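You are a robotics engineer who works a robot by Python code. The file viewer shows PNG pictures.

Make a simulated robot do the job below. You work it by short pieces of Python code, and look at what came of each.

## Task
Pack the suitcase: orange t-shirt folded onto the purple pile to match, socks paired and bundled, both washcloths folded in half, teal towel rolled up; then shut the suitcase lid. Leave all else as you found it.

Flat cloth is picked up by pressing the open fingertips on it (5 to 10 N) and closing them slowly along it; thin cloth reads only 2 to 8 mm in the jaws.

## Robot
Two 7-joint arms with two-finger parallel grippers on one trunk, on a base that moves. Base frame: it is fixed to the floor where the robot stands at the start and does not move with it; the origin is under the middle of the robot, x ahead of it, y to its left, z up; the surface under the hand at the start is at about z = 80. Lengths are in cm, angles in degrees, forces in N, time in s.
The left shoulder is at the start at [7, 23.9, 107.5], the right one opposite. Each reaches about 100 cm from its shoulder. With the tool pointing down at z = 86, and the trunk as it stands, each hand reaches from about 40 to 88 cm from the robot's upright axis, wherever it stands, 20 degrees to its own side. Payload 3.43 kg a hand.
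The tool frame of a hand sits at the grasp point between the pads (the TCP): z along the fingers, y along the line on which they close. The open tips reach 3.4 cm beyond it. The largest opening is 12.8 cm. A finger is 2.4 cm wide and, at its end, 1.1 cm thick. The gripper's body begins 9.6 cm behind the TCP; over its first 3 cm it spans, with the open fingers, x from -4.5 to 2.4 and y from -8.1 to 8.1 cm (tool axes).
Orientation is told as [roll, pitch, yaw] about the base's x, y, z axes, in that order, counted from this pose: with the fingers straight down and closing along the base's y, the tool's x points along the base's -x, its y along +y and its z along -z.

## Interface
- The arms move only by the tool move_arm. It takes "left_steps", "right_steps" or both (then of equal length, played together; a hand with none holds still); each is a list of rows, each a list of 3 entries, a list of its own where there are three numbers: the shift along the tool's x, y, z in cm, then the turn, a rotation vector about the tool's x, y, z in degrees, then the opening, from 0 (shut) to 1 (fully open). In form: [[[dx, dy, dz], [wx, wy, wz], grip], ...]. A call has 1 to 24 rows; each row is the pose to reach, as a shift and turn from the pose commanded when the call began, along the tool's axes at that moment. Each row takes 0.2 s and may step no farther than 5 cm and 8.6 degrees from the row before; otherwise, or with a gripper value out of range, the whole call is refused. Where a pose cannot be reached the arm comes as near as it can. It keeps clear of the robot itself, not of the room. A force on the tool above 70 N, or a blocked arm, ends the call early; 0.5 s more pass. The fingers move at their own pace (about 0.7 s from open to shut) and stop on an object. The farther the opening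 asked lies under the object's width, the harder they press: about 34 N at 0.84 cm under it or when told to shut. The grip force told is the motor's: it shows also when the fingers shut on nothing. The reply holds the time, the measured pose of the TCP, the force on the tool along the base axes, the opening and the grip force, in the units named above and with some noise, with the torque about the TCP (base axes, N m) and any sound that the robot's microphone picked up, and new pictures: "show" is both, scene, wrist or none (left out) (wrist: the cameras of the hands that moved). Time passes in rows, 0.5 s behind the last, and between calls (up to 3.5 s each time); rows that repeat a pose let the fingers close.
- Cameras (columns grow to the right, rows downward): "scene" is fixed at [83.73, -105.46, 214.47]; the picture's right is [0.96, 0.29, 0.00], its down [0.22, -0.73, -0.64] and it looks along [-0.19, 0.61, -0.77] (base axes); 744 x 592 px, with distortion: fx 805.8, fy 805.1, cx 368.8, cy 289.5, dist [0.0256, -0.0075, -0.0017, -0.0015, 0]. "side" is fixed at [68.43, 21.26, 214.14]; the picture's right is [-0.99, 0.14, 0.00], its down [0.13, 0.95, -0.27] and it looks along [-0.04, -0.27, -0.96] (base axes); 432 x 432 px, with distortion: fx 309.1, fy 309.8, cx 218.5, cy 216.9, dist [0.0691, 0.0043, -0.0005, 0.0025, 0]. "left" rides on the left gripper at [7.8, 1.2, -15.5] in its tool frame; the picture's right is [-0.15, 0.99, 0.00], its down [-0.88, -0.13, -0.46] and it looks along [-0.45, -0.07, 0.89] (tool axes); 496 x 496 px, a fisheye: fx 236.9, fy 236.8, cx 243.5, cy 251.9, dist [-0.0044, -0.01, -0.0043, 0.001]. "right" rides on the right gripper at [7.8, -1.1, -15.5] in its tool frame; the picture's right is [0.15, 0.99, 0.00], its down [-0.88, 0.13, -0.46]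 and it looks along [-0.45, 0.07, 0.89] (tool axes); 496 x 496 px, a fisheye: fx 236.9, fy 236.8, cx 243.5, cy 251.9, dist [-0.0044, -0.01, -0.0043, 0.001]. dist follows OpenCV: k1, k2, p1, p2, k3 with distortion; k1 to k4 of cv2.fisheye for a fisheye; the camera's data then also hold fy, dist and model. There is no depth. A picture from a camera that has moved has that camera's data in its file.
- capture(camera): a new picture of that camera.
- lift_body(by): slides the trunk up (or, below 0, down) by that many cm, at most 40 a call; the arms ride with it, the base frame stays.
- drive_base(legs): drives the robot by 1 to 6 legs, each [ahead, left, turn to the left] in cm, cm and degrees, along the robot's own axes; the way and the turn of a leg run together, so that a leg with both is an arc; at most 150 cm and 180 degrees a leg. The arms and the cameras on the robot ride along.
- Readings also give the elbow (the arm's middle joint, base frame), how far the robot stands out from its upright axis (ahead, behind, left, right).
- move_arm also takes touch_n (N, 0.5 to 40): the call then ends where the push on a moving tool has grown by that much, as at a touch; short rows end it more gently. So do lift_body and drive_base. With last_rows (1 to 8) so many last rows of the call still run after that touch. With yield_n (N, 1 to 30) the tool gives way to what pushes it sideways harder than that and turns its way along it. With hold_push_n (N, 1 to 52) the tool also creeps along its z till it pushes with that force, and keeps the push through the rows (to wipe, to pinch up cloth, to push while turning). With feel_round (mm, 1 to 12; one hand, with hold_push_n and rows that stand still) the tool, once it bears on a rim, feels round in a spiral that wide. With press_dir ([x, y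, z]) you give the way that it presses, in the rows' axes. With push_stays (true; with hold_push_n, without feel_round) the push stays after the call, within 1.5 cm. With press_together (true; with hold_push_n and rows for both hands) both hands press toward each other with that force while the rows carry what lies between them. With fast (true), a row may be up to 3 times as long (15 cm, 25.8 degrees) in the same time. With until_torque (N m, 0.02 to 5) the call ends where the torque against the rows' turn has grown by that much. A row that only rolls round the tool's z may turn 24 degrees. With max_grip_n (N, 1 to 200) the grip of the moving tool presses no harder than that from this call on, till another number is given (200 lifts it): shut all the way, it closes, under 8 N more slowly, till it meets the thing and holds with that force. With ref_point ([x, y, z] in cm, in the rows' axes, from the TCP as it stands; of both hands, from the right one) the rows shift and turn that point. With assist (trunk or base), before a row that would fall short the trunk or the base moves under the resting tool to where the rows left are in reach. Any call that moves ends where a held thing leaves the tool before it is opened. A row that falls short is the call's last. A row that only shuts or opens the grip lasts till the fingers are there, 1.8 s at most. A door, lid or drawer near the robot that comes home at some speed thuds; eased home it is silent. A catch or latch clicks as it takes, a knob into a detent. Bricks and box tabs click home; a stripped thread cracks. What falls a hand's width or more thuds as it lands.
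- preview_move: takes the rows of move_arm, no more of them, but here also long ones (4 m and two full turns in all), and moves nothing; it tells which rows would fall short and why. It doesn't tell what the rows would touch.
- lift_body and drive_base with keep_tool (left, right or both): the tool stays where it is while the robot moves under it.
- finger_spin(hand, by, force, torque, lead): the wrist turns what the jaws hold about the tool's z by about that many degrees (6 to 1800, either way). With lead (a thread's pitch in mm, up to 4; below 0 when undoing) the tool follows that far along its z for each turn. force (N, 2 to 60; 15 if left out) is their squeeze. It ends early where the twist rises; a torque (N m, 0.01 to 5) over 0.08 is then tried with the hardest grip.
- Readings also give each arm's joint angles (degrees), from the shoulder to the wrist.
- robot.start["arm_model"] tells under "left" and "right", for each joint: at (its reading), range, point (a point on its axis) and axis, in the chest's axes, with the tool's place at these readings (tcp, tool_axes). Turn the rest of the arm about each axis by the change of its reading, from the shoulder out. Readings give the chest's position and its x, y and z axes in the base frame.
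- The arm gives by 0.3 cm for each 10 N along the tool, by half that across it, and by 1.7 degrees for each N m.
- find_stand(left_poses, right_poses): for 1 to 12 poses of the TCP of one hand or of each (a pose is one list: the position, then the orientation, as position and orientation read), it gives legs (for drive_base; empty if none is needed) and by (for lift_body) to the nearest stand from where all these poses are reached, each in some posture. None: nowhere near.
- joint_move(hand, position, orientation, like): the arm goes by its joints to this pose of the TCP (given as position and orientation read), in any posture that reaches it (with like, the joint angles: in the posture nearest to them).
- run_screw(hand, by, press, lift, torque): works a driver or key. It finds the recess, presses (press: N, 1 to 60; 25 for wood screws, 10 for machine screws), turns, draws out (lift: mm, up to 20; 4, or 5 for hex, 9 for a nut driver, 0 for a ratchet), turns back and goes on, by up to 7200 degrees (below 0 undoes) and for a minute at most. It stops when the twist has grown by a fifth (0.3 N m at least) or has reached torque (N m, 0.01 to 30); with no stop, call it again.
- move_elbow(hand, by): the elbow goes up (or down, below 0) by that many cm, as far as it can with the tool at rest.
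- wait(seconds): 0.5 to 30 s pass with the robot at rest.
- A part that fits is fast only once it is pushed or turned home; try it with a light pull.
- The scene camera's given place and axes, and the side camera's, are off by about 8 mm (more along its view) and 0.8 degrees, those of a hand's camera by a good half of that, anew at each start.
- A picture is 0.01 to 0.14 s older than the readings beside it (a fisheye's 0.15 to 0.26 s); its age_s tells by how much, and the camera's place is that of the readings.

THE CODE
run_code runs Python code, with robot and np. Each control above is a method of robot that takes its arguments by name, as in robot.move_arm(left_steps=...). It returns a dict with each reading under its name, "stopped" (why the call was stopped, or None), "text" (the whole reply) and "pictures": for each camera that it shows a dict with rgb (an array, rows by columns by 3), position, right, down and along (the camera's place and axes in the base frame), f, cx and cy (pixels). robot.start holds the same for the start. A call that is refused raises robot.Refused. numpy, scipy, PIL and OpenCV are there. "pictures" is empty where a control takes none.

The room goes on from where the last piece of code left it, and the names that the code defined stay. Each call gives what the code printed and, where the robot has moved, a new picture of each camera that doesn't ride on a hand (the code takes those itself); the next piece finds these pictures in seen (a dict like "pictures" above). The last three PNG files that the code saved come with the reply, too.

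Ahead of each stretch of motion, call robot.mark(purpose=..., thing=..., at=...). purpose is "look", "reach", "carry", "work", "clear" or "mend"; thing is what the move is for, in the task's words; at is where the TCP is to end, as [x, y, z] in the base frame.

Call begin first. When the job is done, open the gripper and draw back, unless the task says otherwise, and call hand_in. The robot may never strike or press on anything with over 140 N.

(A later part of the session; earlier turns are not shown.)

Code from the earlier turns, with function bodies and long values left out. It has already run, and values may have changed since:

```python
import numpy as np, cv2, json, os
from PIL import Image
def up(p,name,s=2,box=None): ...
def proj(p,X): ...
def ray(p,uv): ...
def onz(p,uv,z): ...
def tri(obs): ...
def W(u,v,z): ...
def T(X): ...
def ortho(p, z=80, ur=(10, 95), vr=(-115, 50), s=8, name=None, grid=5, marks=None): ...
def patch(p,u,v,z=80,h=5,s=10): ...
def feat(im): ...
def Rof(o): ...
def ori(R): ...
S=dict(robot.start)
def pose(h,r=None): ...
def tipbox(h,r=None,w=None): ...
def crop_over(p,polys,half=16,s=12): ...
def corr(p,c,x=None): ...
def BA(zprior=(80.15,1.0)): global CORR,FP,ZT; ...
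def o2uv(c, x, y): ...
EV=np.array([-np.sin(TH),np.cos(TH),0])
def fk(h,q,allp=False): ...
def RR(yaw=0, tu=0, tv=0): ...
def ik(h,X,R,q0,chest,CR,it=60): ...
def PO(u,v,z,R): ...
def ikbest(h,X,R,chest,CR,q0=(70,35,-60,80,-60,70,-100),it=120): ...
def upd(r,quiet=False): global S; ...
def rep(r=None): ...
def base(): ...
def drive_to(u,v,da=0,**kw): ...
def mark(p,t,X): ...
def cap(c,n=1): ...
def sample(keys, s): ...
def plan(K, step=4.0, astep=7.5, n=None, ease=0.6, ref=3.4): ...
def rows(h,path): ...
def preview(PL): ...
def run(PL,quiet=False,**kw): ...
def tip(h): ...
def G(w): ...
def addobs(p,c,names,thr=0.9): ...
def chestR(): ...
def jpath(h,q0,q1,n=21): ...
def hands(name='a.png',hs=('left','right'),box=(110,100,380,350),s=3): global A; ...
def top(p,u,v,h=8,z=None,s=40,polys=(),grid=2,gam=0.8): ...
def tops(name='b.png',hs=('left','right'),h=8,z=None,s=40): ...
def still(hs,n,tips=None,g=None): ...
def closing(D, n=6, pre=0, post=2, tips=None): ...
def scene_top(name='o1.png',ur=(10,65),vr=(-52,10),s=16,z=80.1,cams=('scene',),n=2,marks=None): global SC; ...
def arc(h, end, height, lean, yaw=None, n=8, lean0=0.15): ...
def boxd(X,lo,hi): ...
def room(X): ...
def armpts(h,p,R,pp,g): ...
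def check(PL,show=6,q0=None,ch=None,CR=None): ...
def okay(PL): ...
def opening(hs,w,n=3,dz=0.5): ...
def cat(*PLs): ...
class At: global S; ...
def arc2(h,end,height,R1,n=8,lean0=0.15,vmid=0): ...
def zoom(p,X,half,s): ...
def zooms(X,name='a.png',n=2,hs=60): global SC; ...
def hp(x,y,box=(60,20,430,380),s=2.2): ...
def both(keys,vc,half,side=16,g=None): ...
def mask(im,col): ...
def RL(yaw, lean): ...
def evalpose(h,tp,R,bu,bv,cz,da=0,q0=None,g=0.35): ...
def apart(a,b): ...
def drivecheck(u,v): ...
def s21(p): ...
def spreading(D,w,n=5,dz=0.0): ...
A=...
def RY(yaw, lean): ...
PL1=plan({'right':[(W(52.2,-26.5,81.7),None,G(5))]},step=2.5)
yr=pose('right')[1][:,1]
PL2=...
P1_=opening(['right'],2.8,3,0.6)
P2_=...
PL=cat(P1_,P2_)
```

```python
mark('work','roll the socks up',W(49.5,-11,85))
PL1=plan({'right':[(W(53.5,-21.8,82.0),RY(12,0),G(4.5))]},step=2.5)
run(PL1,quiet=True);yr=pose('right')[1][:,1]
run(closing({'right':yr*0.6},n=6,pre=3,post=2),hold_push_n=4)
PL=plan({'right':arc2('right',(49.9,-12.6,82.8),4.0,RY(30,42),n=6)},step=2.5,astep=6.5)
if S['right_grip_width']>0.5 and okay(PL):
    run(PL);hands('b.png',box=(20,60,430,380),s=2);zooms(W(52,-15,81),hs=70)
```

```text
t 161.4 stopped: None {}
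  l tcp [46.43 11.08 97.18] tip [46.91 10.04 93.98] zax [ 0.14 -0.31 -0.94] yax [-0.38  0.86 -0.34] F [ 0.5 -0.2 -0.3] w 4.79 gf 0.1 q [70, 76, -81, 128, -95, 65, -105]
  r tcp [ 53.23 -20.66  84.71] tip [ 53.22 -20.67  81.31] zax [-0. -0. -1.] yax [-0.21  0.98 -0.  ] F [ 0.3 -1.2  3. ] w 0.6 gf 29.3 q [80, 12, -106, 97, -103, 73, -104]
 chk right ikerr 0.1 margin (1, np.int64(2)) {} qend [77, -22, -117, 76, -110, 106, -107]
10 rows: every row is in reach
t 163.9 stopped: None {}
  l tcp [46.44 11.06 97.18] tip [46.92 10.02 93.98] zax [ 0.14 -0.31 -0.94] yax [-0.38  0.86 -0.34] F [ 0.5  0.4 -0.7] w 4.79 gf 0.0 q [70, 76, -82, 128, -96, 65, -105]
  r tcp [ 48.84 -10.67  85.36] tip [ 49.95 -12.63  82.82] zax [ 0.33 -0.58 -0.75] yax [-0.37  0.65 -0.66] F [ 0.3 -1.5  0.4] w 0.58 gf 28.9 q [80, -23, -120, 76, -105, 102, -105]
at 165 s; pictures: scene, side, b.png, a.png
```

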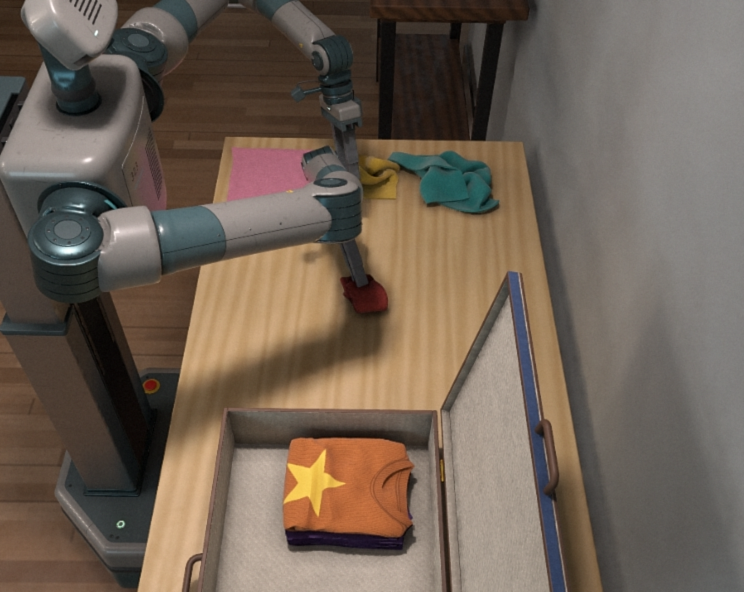

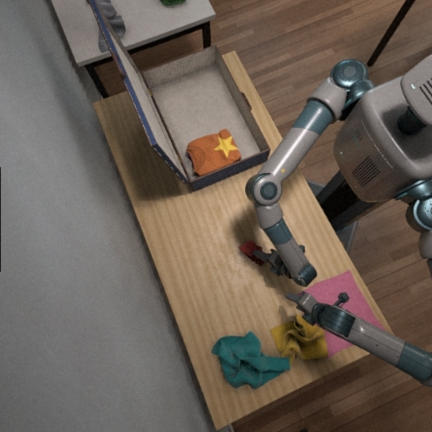

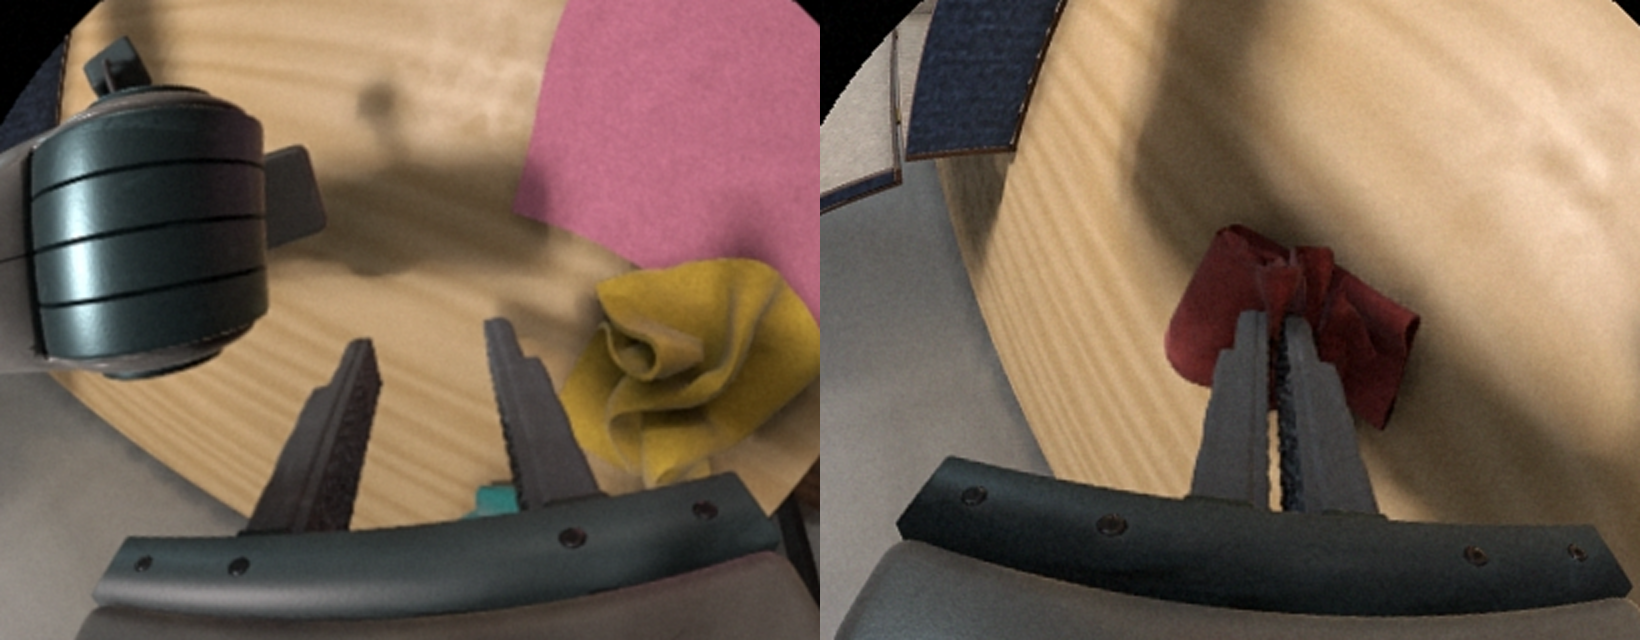

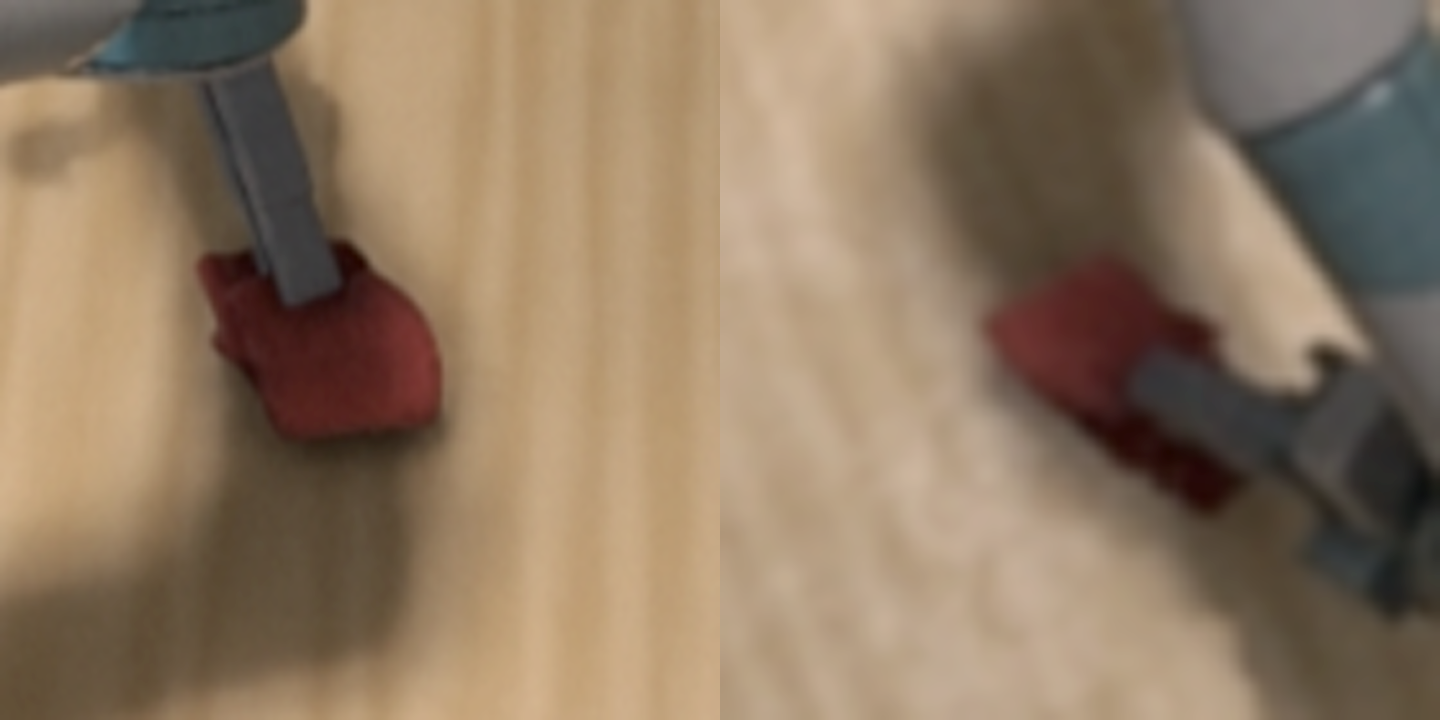

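```python
P0_=plan({'right':[(W(49.3,-11.5,82.4),RY(30,38),None)]},n=2)
with At(P0_): P1_=opening(['right'],2.8,3,0.6)
with At(P1_): P2_=plan({'right':[(W(48.6,-10.3,86),RY(28,30),G(4)),(W(50,-13.8,87),RY(22,0),G(10))]},step=3)
PL=cat(P0_,P1_,P2_)
if okay(PL):
    mark('reach','sock bundle',PL['right'][-1][0])
    run(PL);hands('b.png',box=(20,60,430,380),s=2);Image.fromarray(top(A['right'],50,-14,10,81.2,36,tipbox('right'))).save('a.png')
```

```text
chk right ikerr 0.0 margin (1, np.int64(2)) {} qend [84, 5, -104, 98, -98, 76, -107]
12 rows: every row is in reach
t 167.7 stopped: None {}
  l tcp [46.41 11.13 97.16] tip [46.89 10.09 93.96] zax [ 0.14 -0.31 -0.94] yax [-0.38  0.86 -0.34] F [ 0.2  0.1 -0.2] w 4.79 gf 0.1 q [70, 76, -82, 128, -96, 65, -105]
  r tcp [ 49.97 -13.68  90.38] tip [ 49.98 -13.7   86.98] zax [ 0. -0. -1.] yax [-0.38  0.93 -0.01] F [-0.4  0.3 -0.1] w 9.97 gf 0.0 q [81, 5, -100, 99, -101, 81, -107]
at 168 s; pictures: scene, side, b.png, a.png
```

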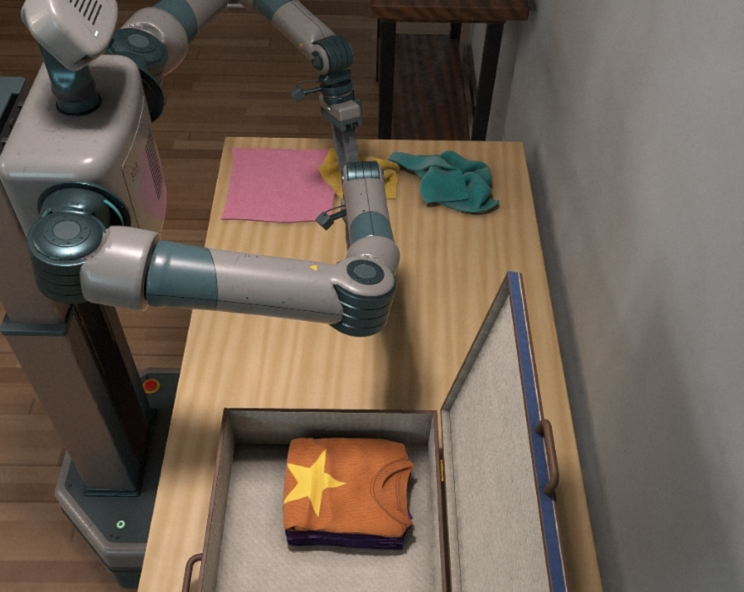

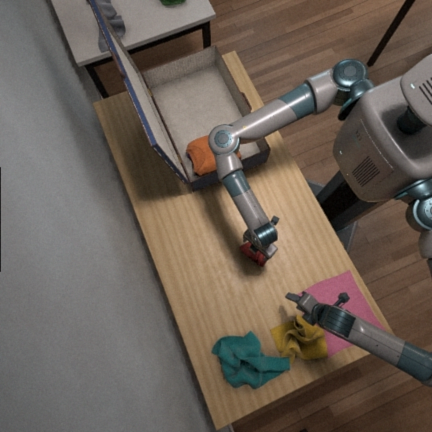

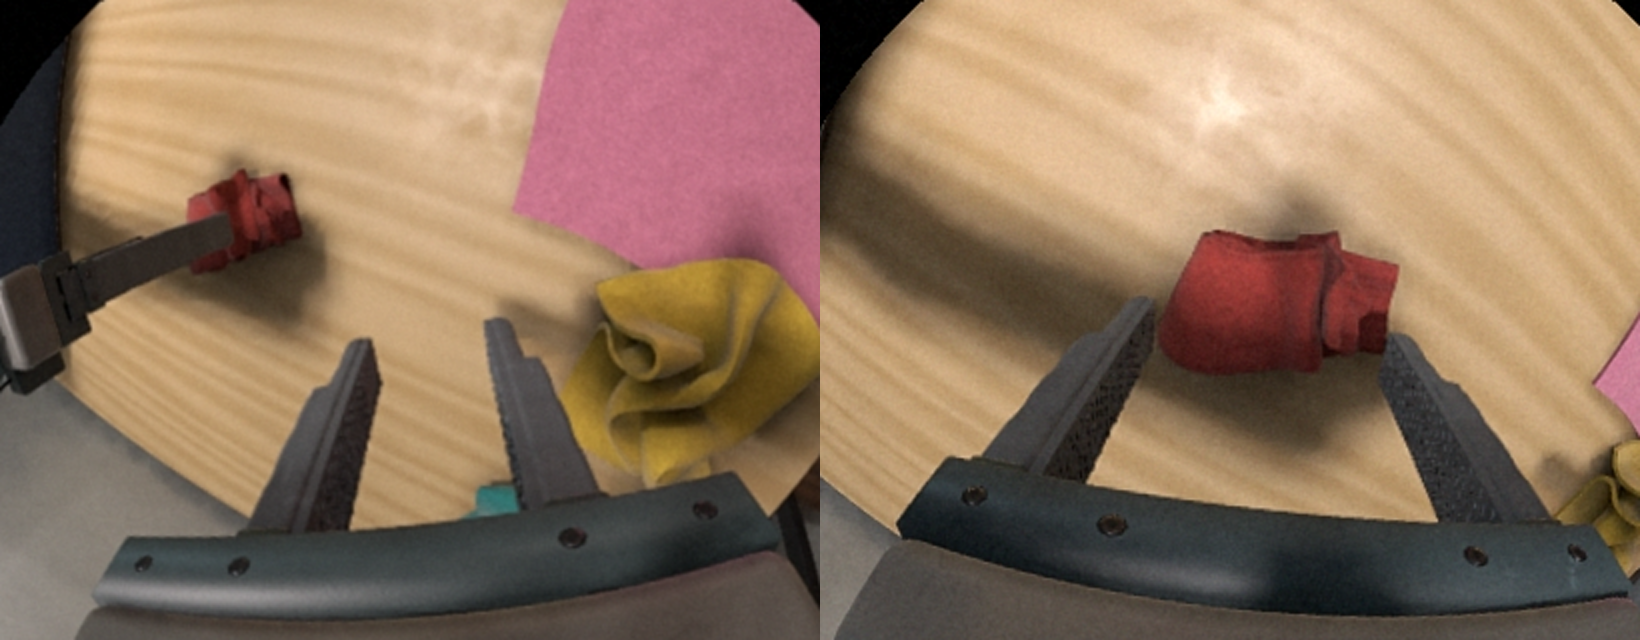

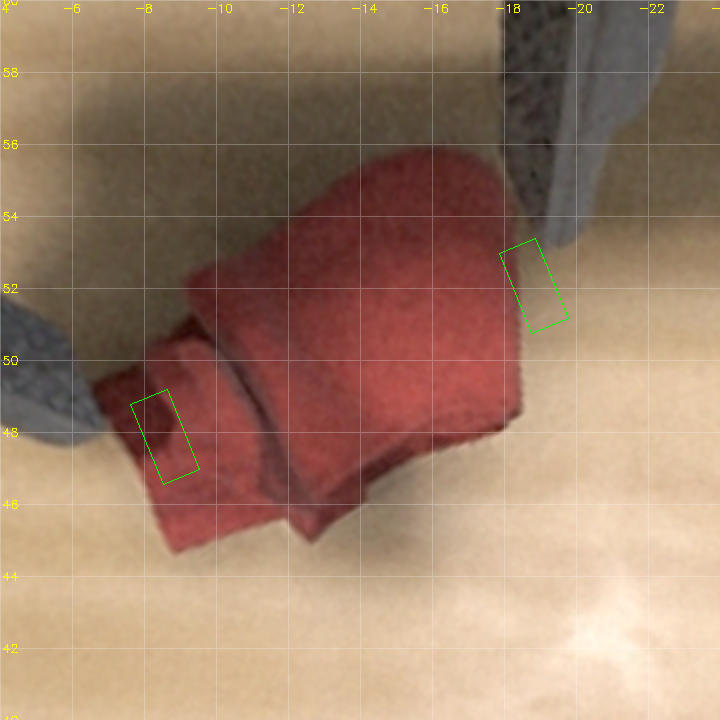

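```python
mark('reach','sock bundle',W(50,-14,83.7))
PL1=plan({'right':[(W(49.9,-14.0,81.0),RY(20,0),G(11.4))]},step=2.5)
run(PL1,quiet=True)
p,R=pose('right')
PL={'right':[(p,R,G(11.4))]*3+[(p,R,G(w)) for w in np.linspace(10.4,2.2,9)]+[(p,R,G(2.2))]*2}
run(PL,hold_push_n=3);hands('b.png',box=(20,60,430,380),s=2);zooms(W(50,-14,82),hs=50)
```

```text
t 178.5 stopped: None {}
  l tcp [46.42 11.09 97.18] tip [46.9  10.05 93.98] zax [ 0.14 -0.31 -0.94] yax [-0.38  0.86 -0.34] F [ 0.1  0.2 -0.4] w 4.79 gf 0.0 q [70, 76, -82, 128, -96, 65, -105]
  r tcp [ 49.84 -14.04  83.77] tip [ 49.85 -14.03  80.37] zax [ 0.  0. -1.] yax [-0.35  0.94  0.  ] F [0.  0.5 3.4] w 2.4 gf 5.8 q [76, 5, -104, 95, -106, 76, -107]
at 179 s; pictures: scene, side, b.png, a.png
```

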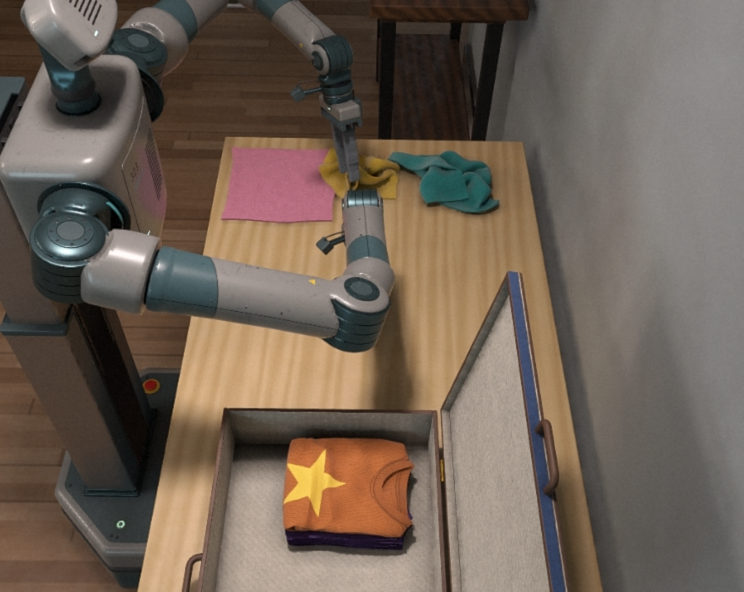

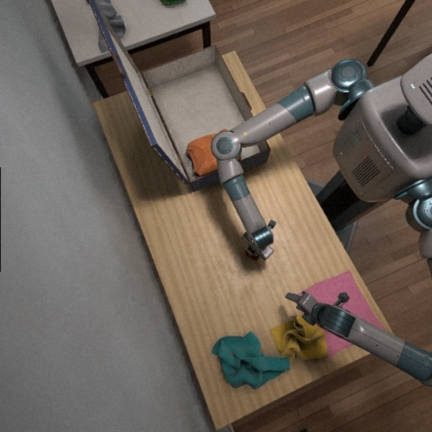

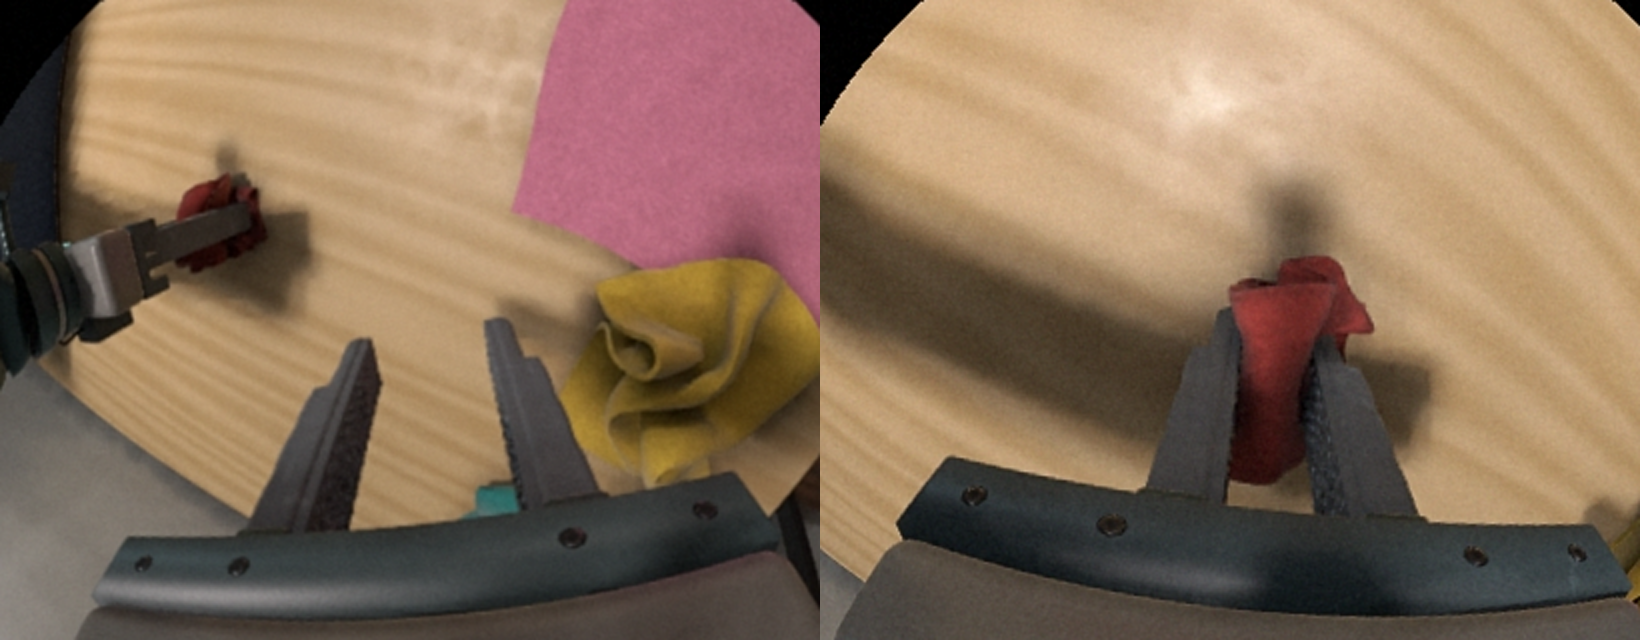

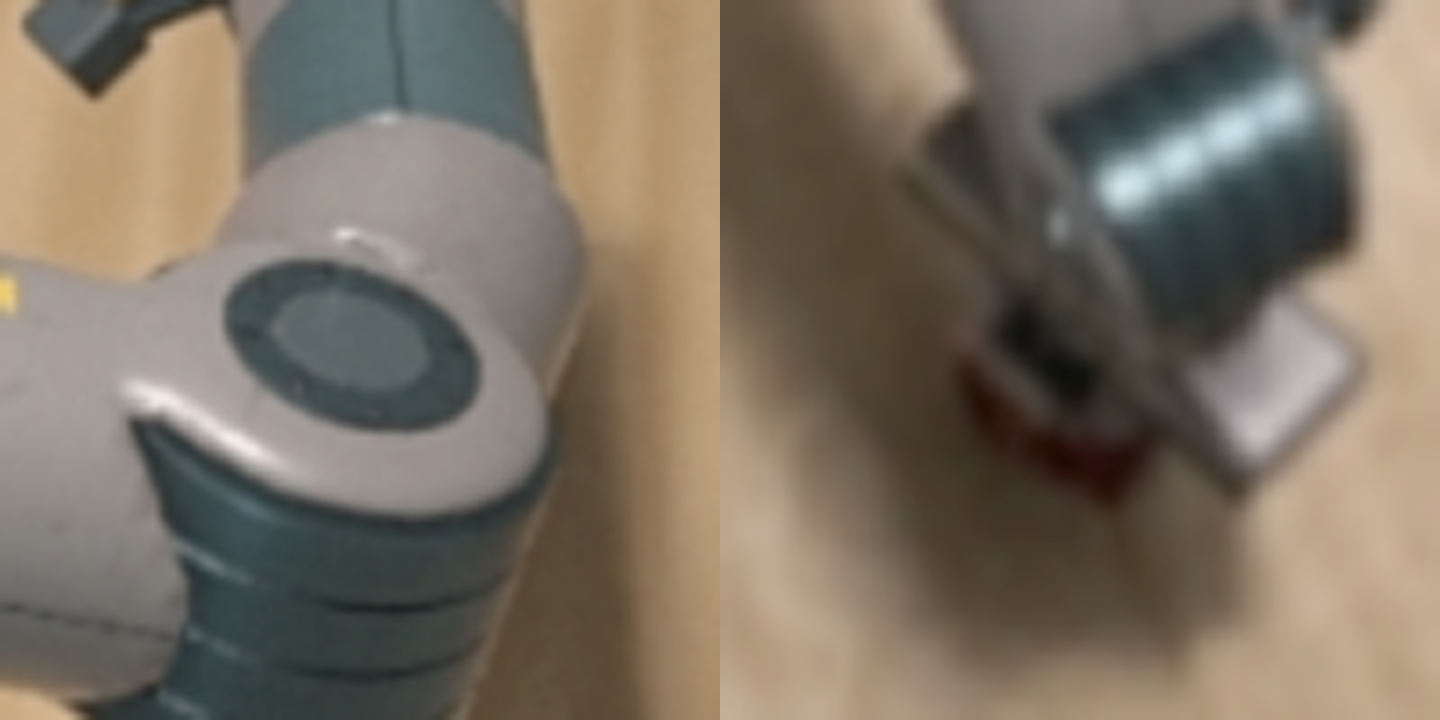

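```python
PL=plan({'right':[(W(49.7,-17,89),RY(17,0),G(2.0)),(W(47,-38,97.5),RY(8,0),None),(W(44,-58.5,97.5),RY(0,0),None)]},step=4)
if okay(PL):
    mark('carry','sock bundle into the suitcase',W(31.7,-58.5,84.8))
    run(PL,quiet=True)
    if drivecheck(-12,-22.3)>3:
        drive_to(-12,-22.3);hands('b.png',hs=('right',),box=(20,20,470,380),s=2)
```

```text
chk right ikerr 0.0 margin (13, np.int64(4)) {} qend [91, 71, -97, 130, -94, 85, -121]
15 rows: every row is in reach
drive clearance {'case': 9.1, 'lid': 18.4, 'wall': 40.7, 'table': 14.8}
t 185.4 stopped: None {}
  l tcp [34.01 11.03 97.16] tip [34.48  9.99 93.96] zax [ 0.14 -0.31 -0.94] yax [-0.39  0.86 -0.34] F [-0.3  0.2 -0.5] w 4.79 gf 0.1 q [70, 76, -82, 128, -95, 65, -106]
  r tcp [ 31.77 -58.43 100.84] tip [ 31.75 -58.44  97.44] zax [-0.01 -0.   -1.  ] yax [-0.  1. -0.] F [ 0.   0.1 -0.1] w 2.18 gf 6.0 q [90, 71, -96, 130, -94, 86, -120]
base (array([-12.42996249, -22.42814822]), np.float64(-0.05000000000000071)) [-5.23, -25.03, 127.51]
at 185 s; pictures: scene, side, b.png
```

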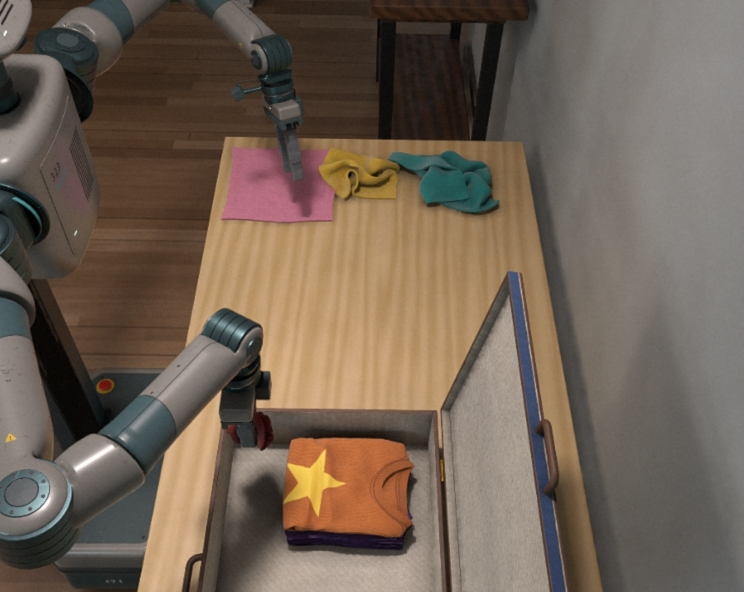

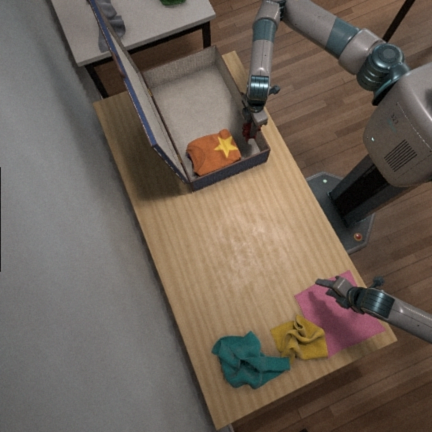

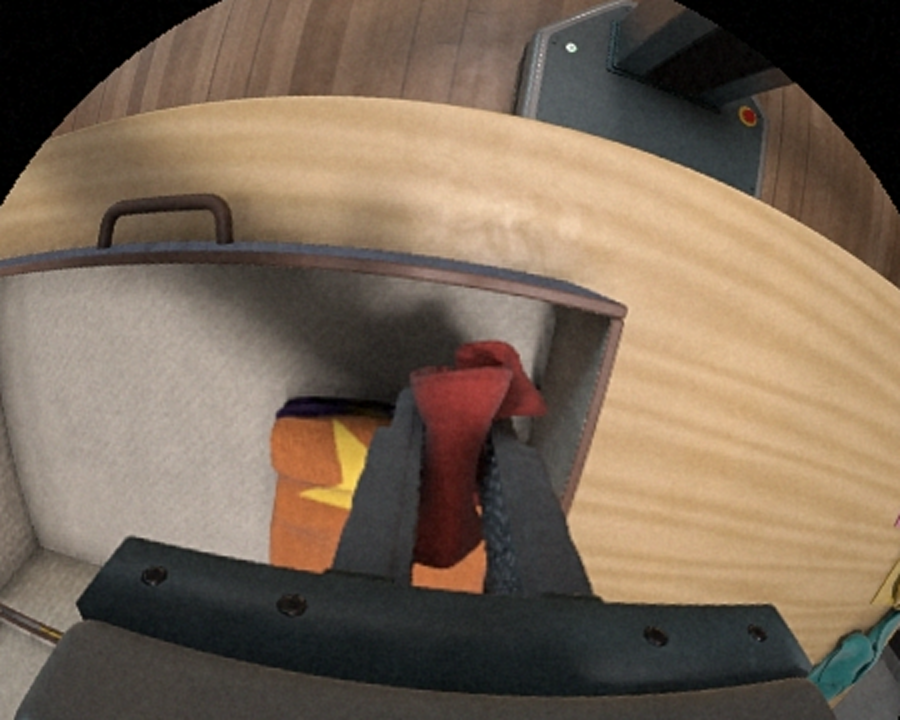

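```python
PL=plan({'right':[(W(31.5,-57,90),None,None),(W(31.4,-56.4,81.9),None,None)]},step=3)
if okay(PL):
    run(PL)
    p,R=pose('right')
    P1_={'right':[(p-EV*(w-2.1)/2*0.8,R,G(w)) for w in(3,4,5,5)]}
    with At(P1_): P2_=plan({'right':[(W(31.4,-57.6,89),None,G(5)),(W(36,-52,99),None,None),(W(42,-38,100),RR(-30),G(4))]},step=4)
    PL=cat(P1_,P2_)
    if okay(PL):
        mark('clear','sock bundle',PL['right'][-1][0]);run(PL);hands('b.png',hs=('right',),box=(20,20,470,380),s=2);zooms(W(33,-58,83),hs=50)
```

```text
chk right ikerr 0.0 margin (14, np.int64(4)) {'case': (2.3, 'finger', 6)} qend [74, 64, -104, 124, -112, 72, -116]
7 rows: every row is in reach
t 187.3 stopped: None {}
  l tcp [33.92 11.05 97.2 ] tip [34.4  10.01 94.  ] zax [ 0.14 -0.3  -0.94] yax [-0.39  0.86 -0.34] F [-0.1  0.9  0.1] w 4.79 gf 0.0 q [70, 76, -82, 128, -96, 65, -106]
  r tcp [ 31.36 -56.39  85.33] tip [ 31.34 -56.4   81.93] zax [-0.01 -0.   -1.  ] yax [-0.  1. -0.] F [0.4 0.3 0.6] w 2.18 gf 6.1 q [74, 64, -104, 124, -112, 72, -115]
 chk right ikerr 0.0 margin (16, np.int64(4)) {'case': (1.9, 'finger', 2)} qend [91, 37, -93, 113, -90, 88, -74]
15 rows: every row is in reach
t 190.8 stopped: None {}
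  l tcp [33.91 11.09 97.2 ] tip [34.39 10.05 94.  ] zax [ 0.14 -0.31 -0.94] yax [-0.39  0.86 -0.34] F [0.6 0.5 0.2] w 4.79 gf 0.0 q [70, 77, -81, 128, -95, 66, -106]
  r tcp [ 41.95 -37.93 103.46] tip [ 41.94 -37.92 100.06] zax [-0.  0. -1.] yax [0.5  0.87 0.  ] F [-0.  -0.5 -0.3] w 3.98 gf 0.1 q [92, 38, -93, 114, -89, 88, -74]
at 191 s; pictures: scene, side, b.png, a.png
```

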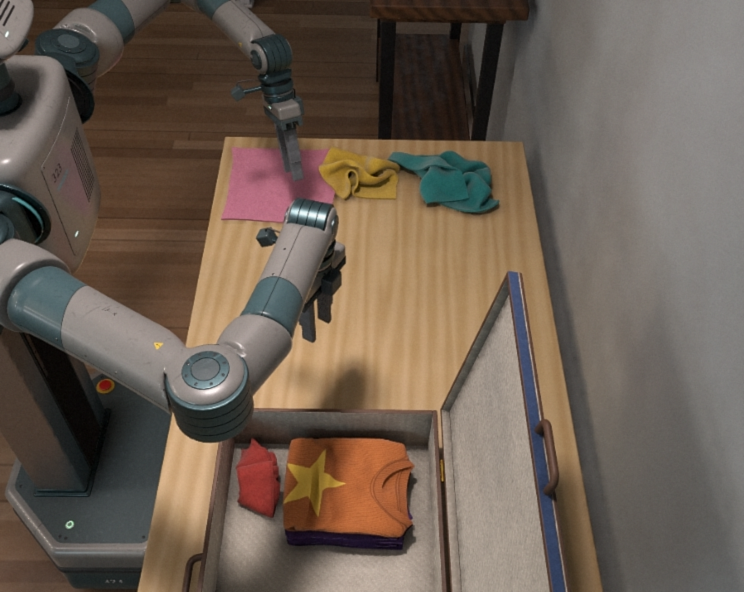

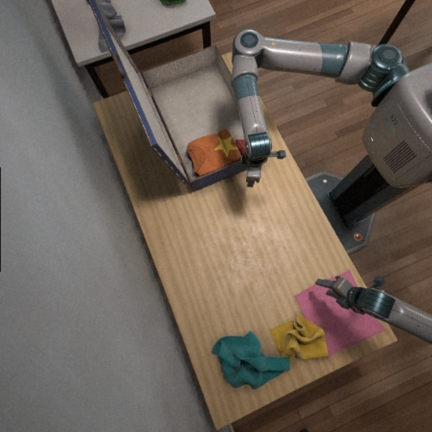

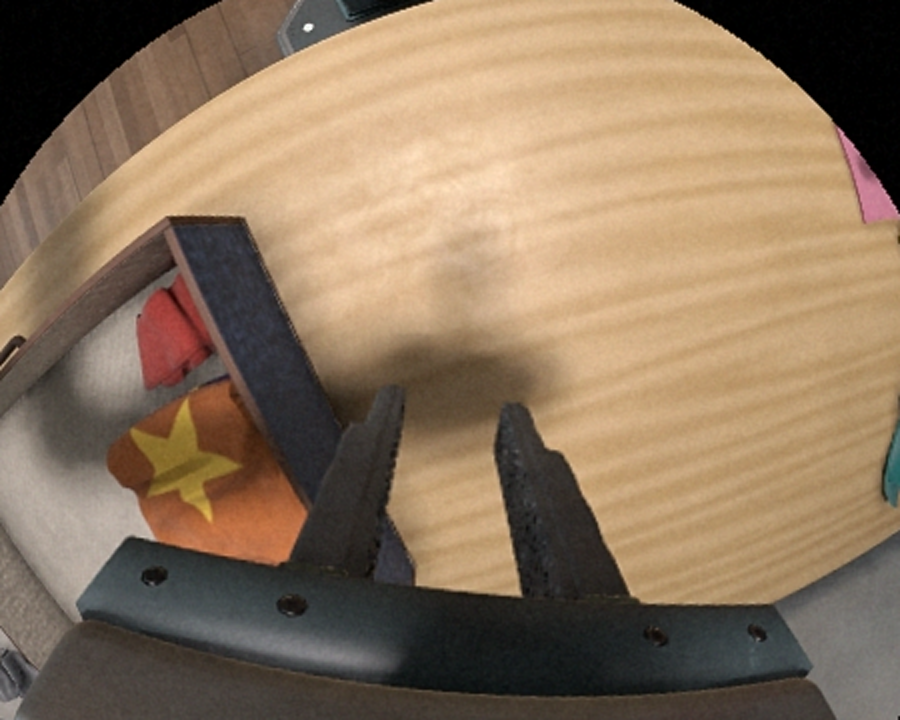

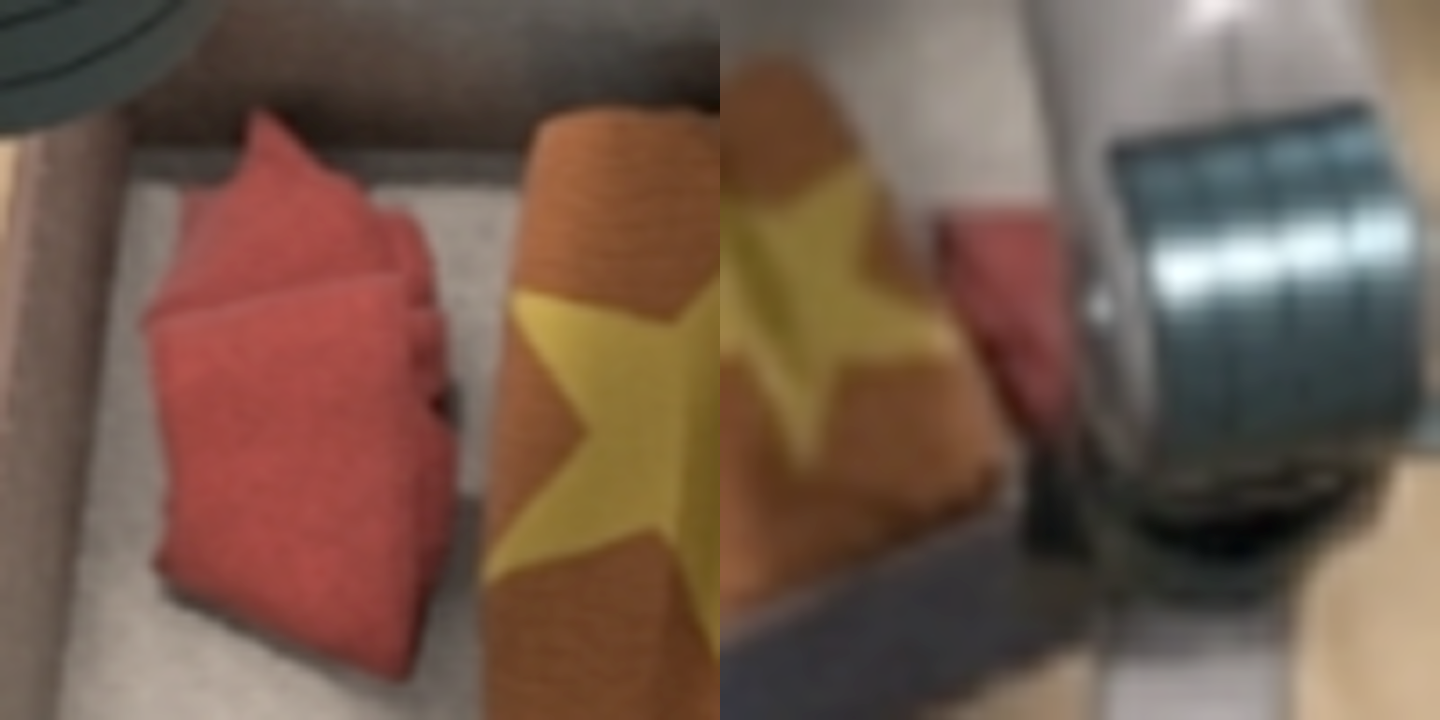

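```python
A={'right':cap('right',3)};SC={'scene':cap('scene',4)}
Image.fromarray(np.hstack([top(SC['scene'],33,-59,10,82,36),top(A['right'],33,-59,10,82,36)])).save('a.png')
up(A['right'],'b.png',9,(70,130,160,230))
```

```text
at 191 s; pictures: a.png, b.png
```

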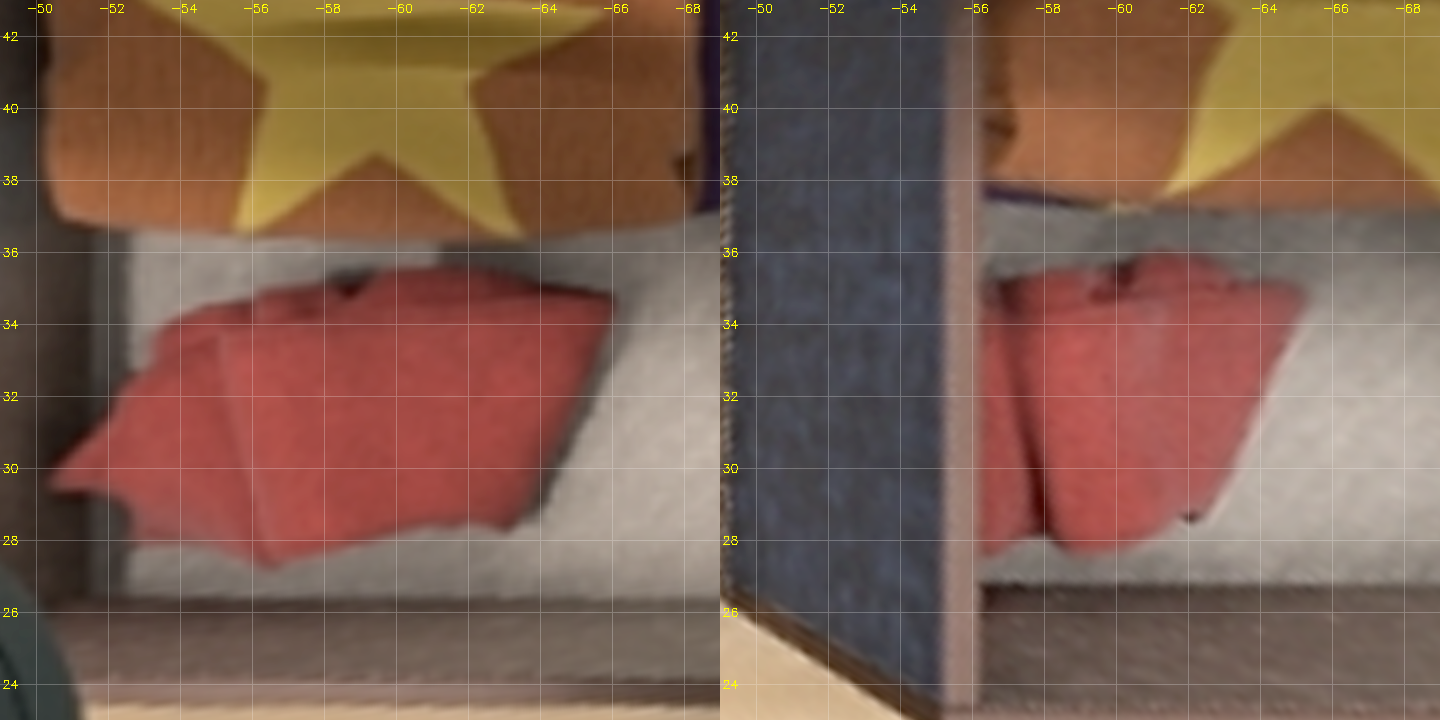

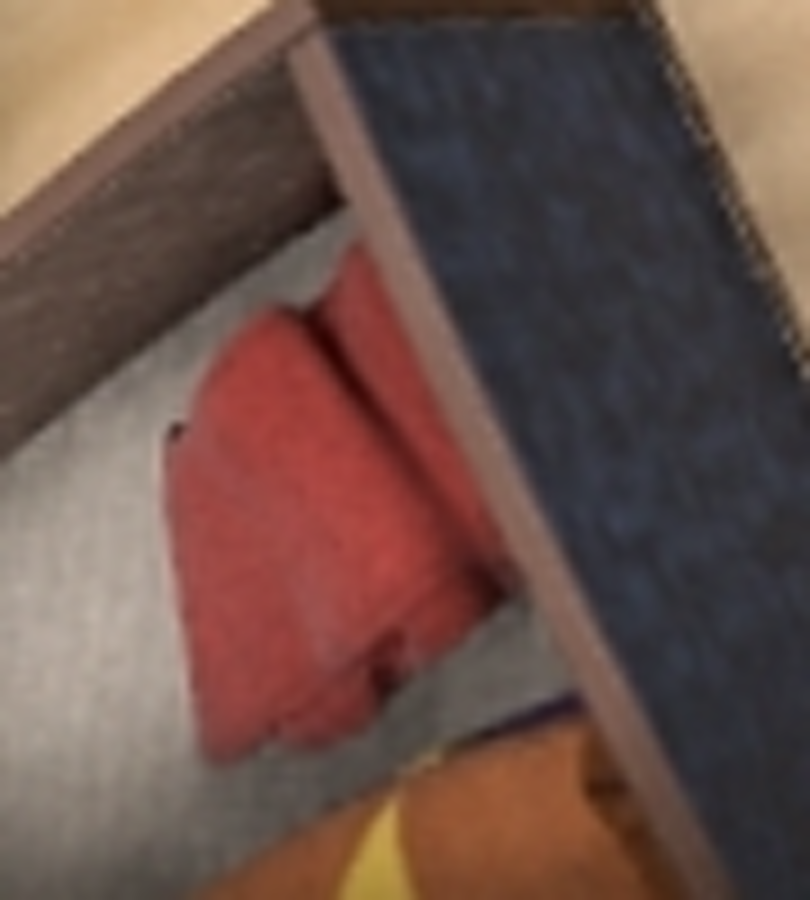

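```python
PL=plan({'right':[(W(35,-55,96),RY(-22,0),G(4.6)),(W(31.8,-62.5,90),RY(-18,0),G(4.6)),(W(31.7,-62.9,86),RY(-18,0),G(4.6))]},step=4)
if okay(PL):
    mark('mend','sock bundle, one more turn',PL['right'][-1][0]);run(PL)
    A={'right':cap('right',2)};Image.fromarray(top(A['right'],33,-59,10,82.3,36,tipbox('right'))).save('a.png')
```

```text
chk right ikerr 0.0 margin (18, np.int64(4)) {'case': (2.7, 'finger', 8)} qend [79, 73, -102, 123, -105, 73, -109]
10 rows: every row is in reach
t 194.2 stopped: None {}
  l tcp [33.92 11.03 97.21] tip [34.4   9.99 94.01] zax [ 0.14 -0.3  -0.94] yax [-0.39  0.86 -0.34] F [ 0.2 -0.2 -0.6] w 4.79 gf 0.1 q [70, 76, -82, 128, -96, 65, -106]
  r tcp [ 31.82 -62.96  89.39] tip [ 31.84 -62.96  85.99] zax [ 0.01  0.   -1.  ] yax [0.3  0.95 0.  ] F [ 0.2 -0.1  0.2] w 4.58 gf 0.0 q [78, 73, -102, 123, -106, 73, -109]
at 194 s; pictures: scene, side, a.png
```

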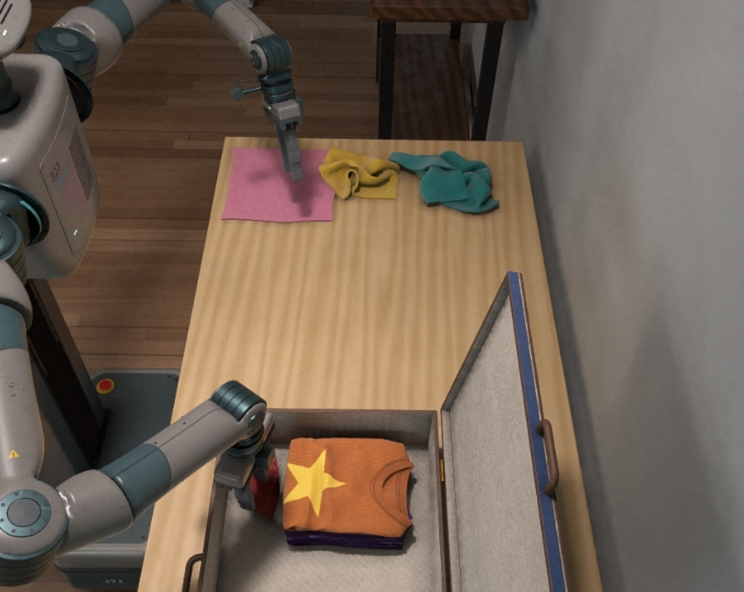

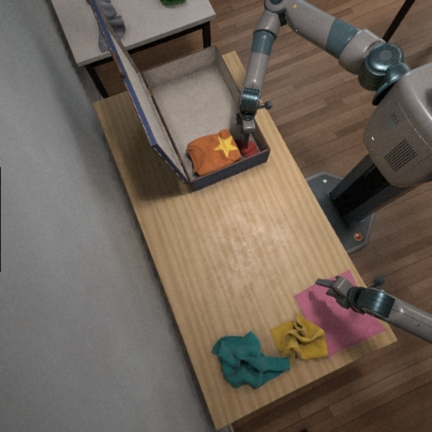

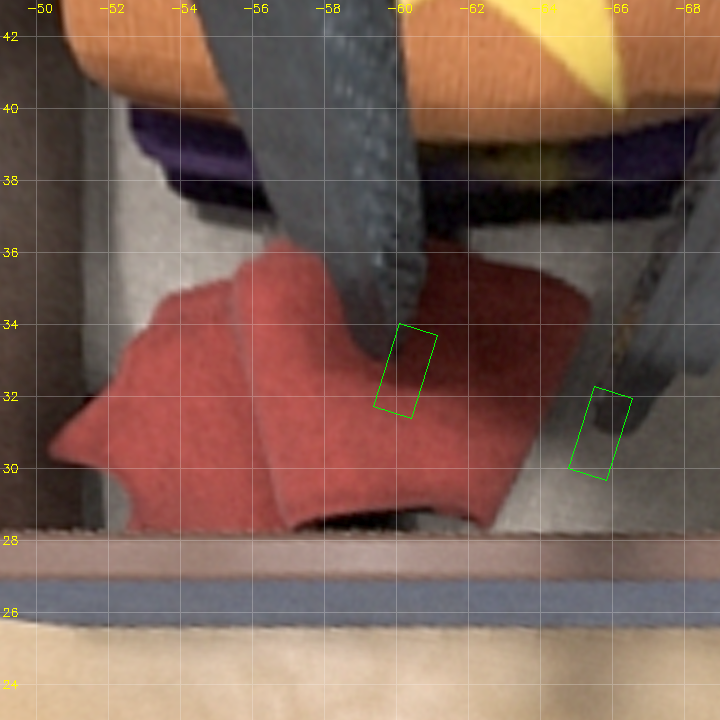

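```python
mark('mend','sock bundle, one more turn',W(31.3,-54.6,87))
run(plan({'right':[(W(31.7,-62.4,82.8),None,None)]},step=2.5),quiet=True);yr=pose('right')[1][:,1]
run(closing({'right':yr*0.6},n=6,pre=3,post=2),hold_push_n=4)
PL=plan({'right':arc2('right',(31.3,-54.4,84.0),3.2,RY(5,0),n=6)},step=2.0,astep=6.5)
if S['right_grip_width']>0.5 and okay(PL):
    run(PL);hands('b.png',hs=('right',),box=(100,120,400,380),s=2.6);zooms(W(32,-56,83),hs=40)
```

```text
t 197.6 stopped: None {}
  l tcp [33.91 11.03 97.21] tip [34.39  9.99 94.01] zax [ 0.14 -0.3  -0.94] yax [-0.39  0.86 -0.34] F [ 0.6  0.1 -0.9] w 4.79 gf 0.2 q [70, 76, -82, 128, -96, 65, -106]
  r tcp [ 32.12 -61.22  85.69] tip [ 32.12 -61.22  82.29] zax [ 0. -0. -1.] yax [0.31 0.95 0.  ] F [-0.5 -1.1  1.9] w 0.51 gf 28.6 q [74, 69, -102, 121, -110, 70, -106]
 chk right ikerr 0.0 margin (17, np.int64(4)) {'case': (1.3, 'finger', 6)} qend [76, 62, -103, 126, -111, 74, -117]
7 rows: every row is in reach
t 199.6 stopped: None {}
  l tcp [33.9  11.05 97.21] tip [34.38 10.02 94.01] zax [ 0.14 -0.3  -0.94] yax [-0.39  0.86 -0.34] F [ 0.2 -0.1 -0.5] w 4.79 gf 0.0 q [70, 76, -82, 128, -96, 65, -106]
  r tcp [ 31.25 -54.34  87.38] tip [ 31.26 -54.36  83.98] zax [ 0. -0. -1.] yax [-0.08  1.   -0.  ] F [ 0.3 -0.1  1.6] w 0.49 gf 28.3 q [75, 63, -102, 127, -112, 75, -117]
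at 202 s; pictures: scene, side, b.png, a.png
```

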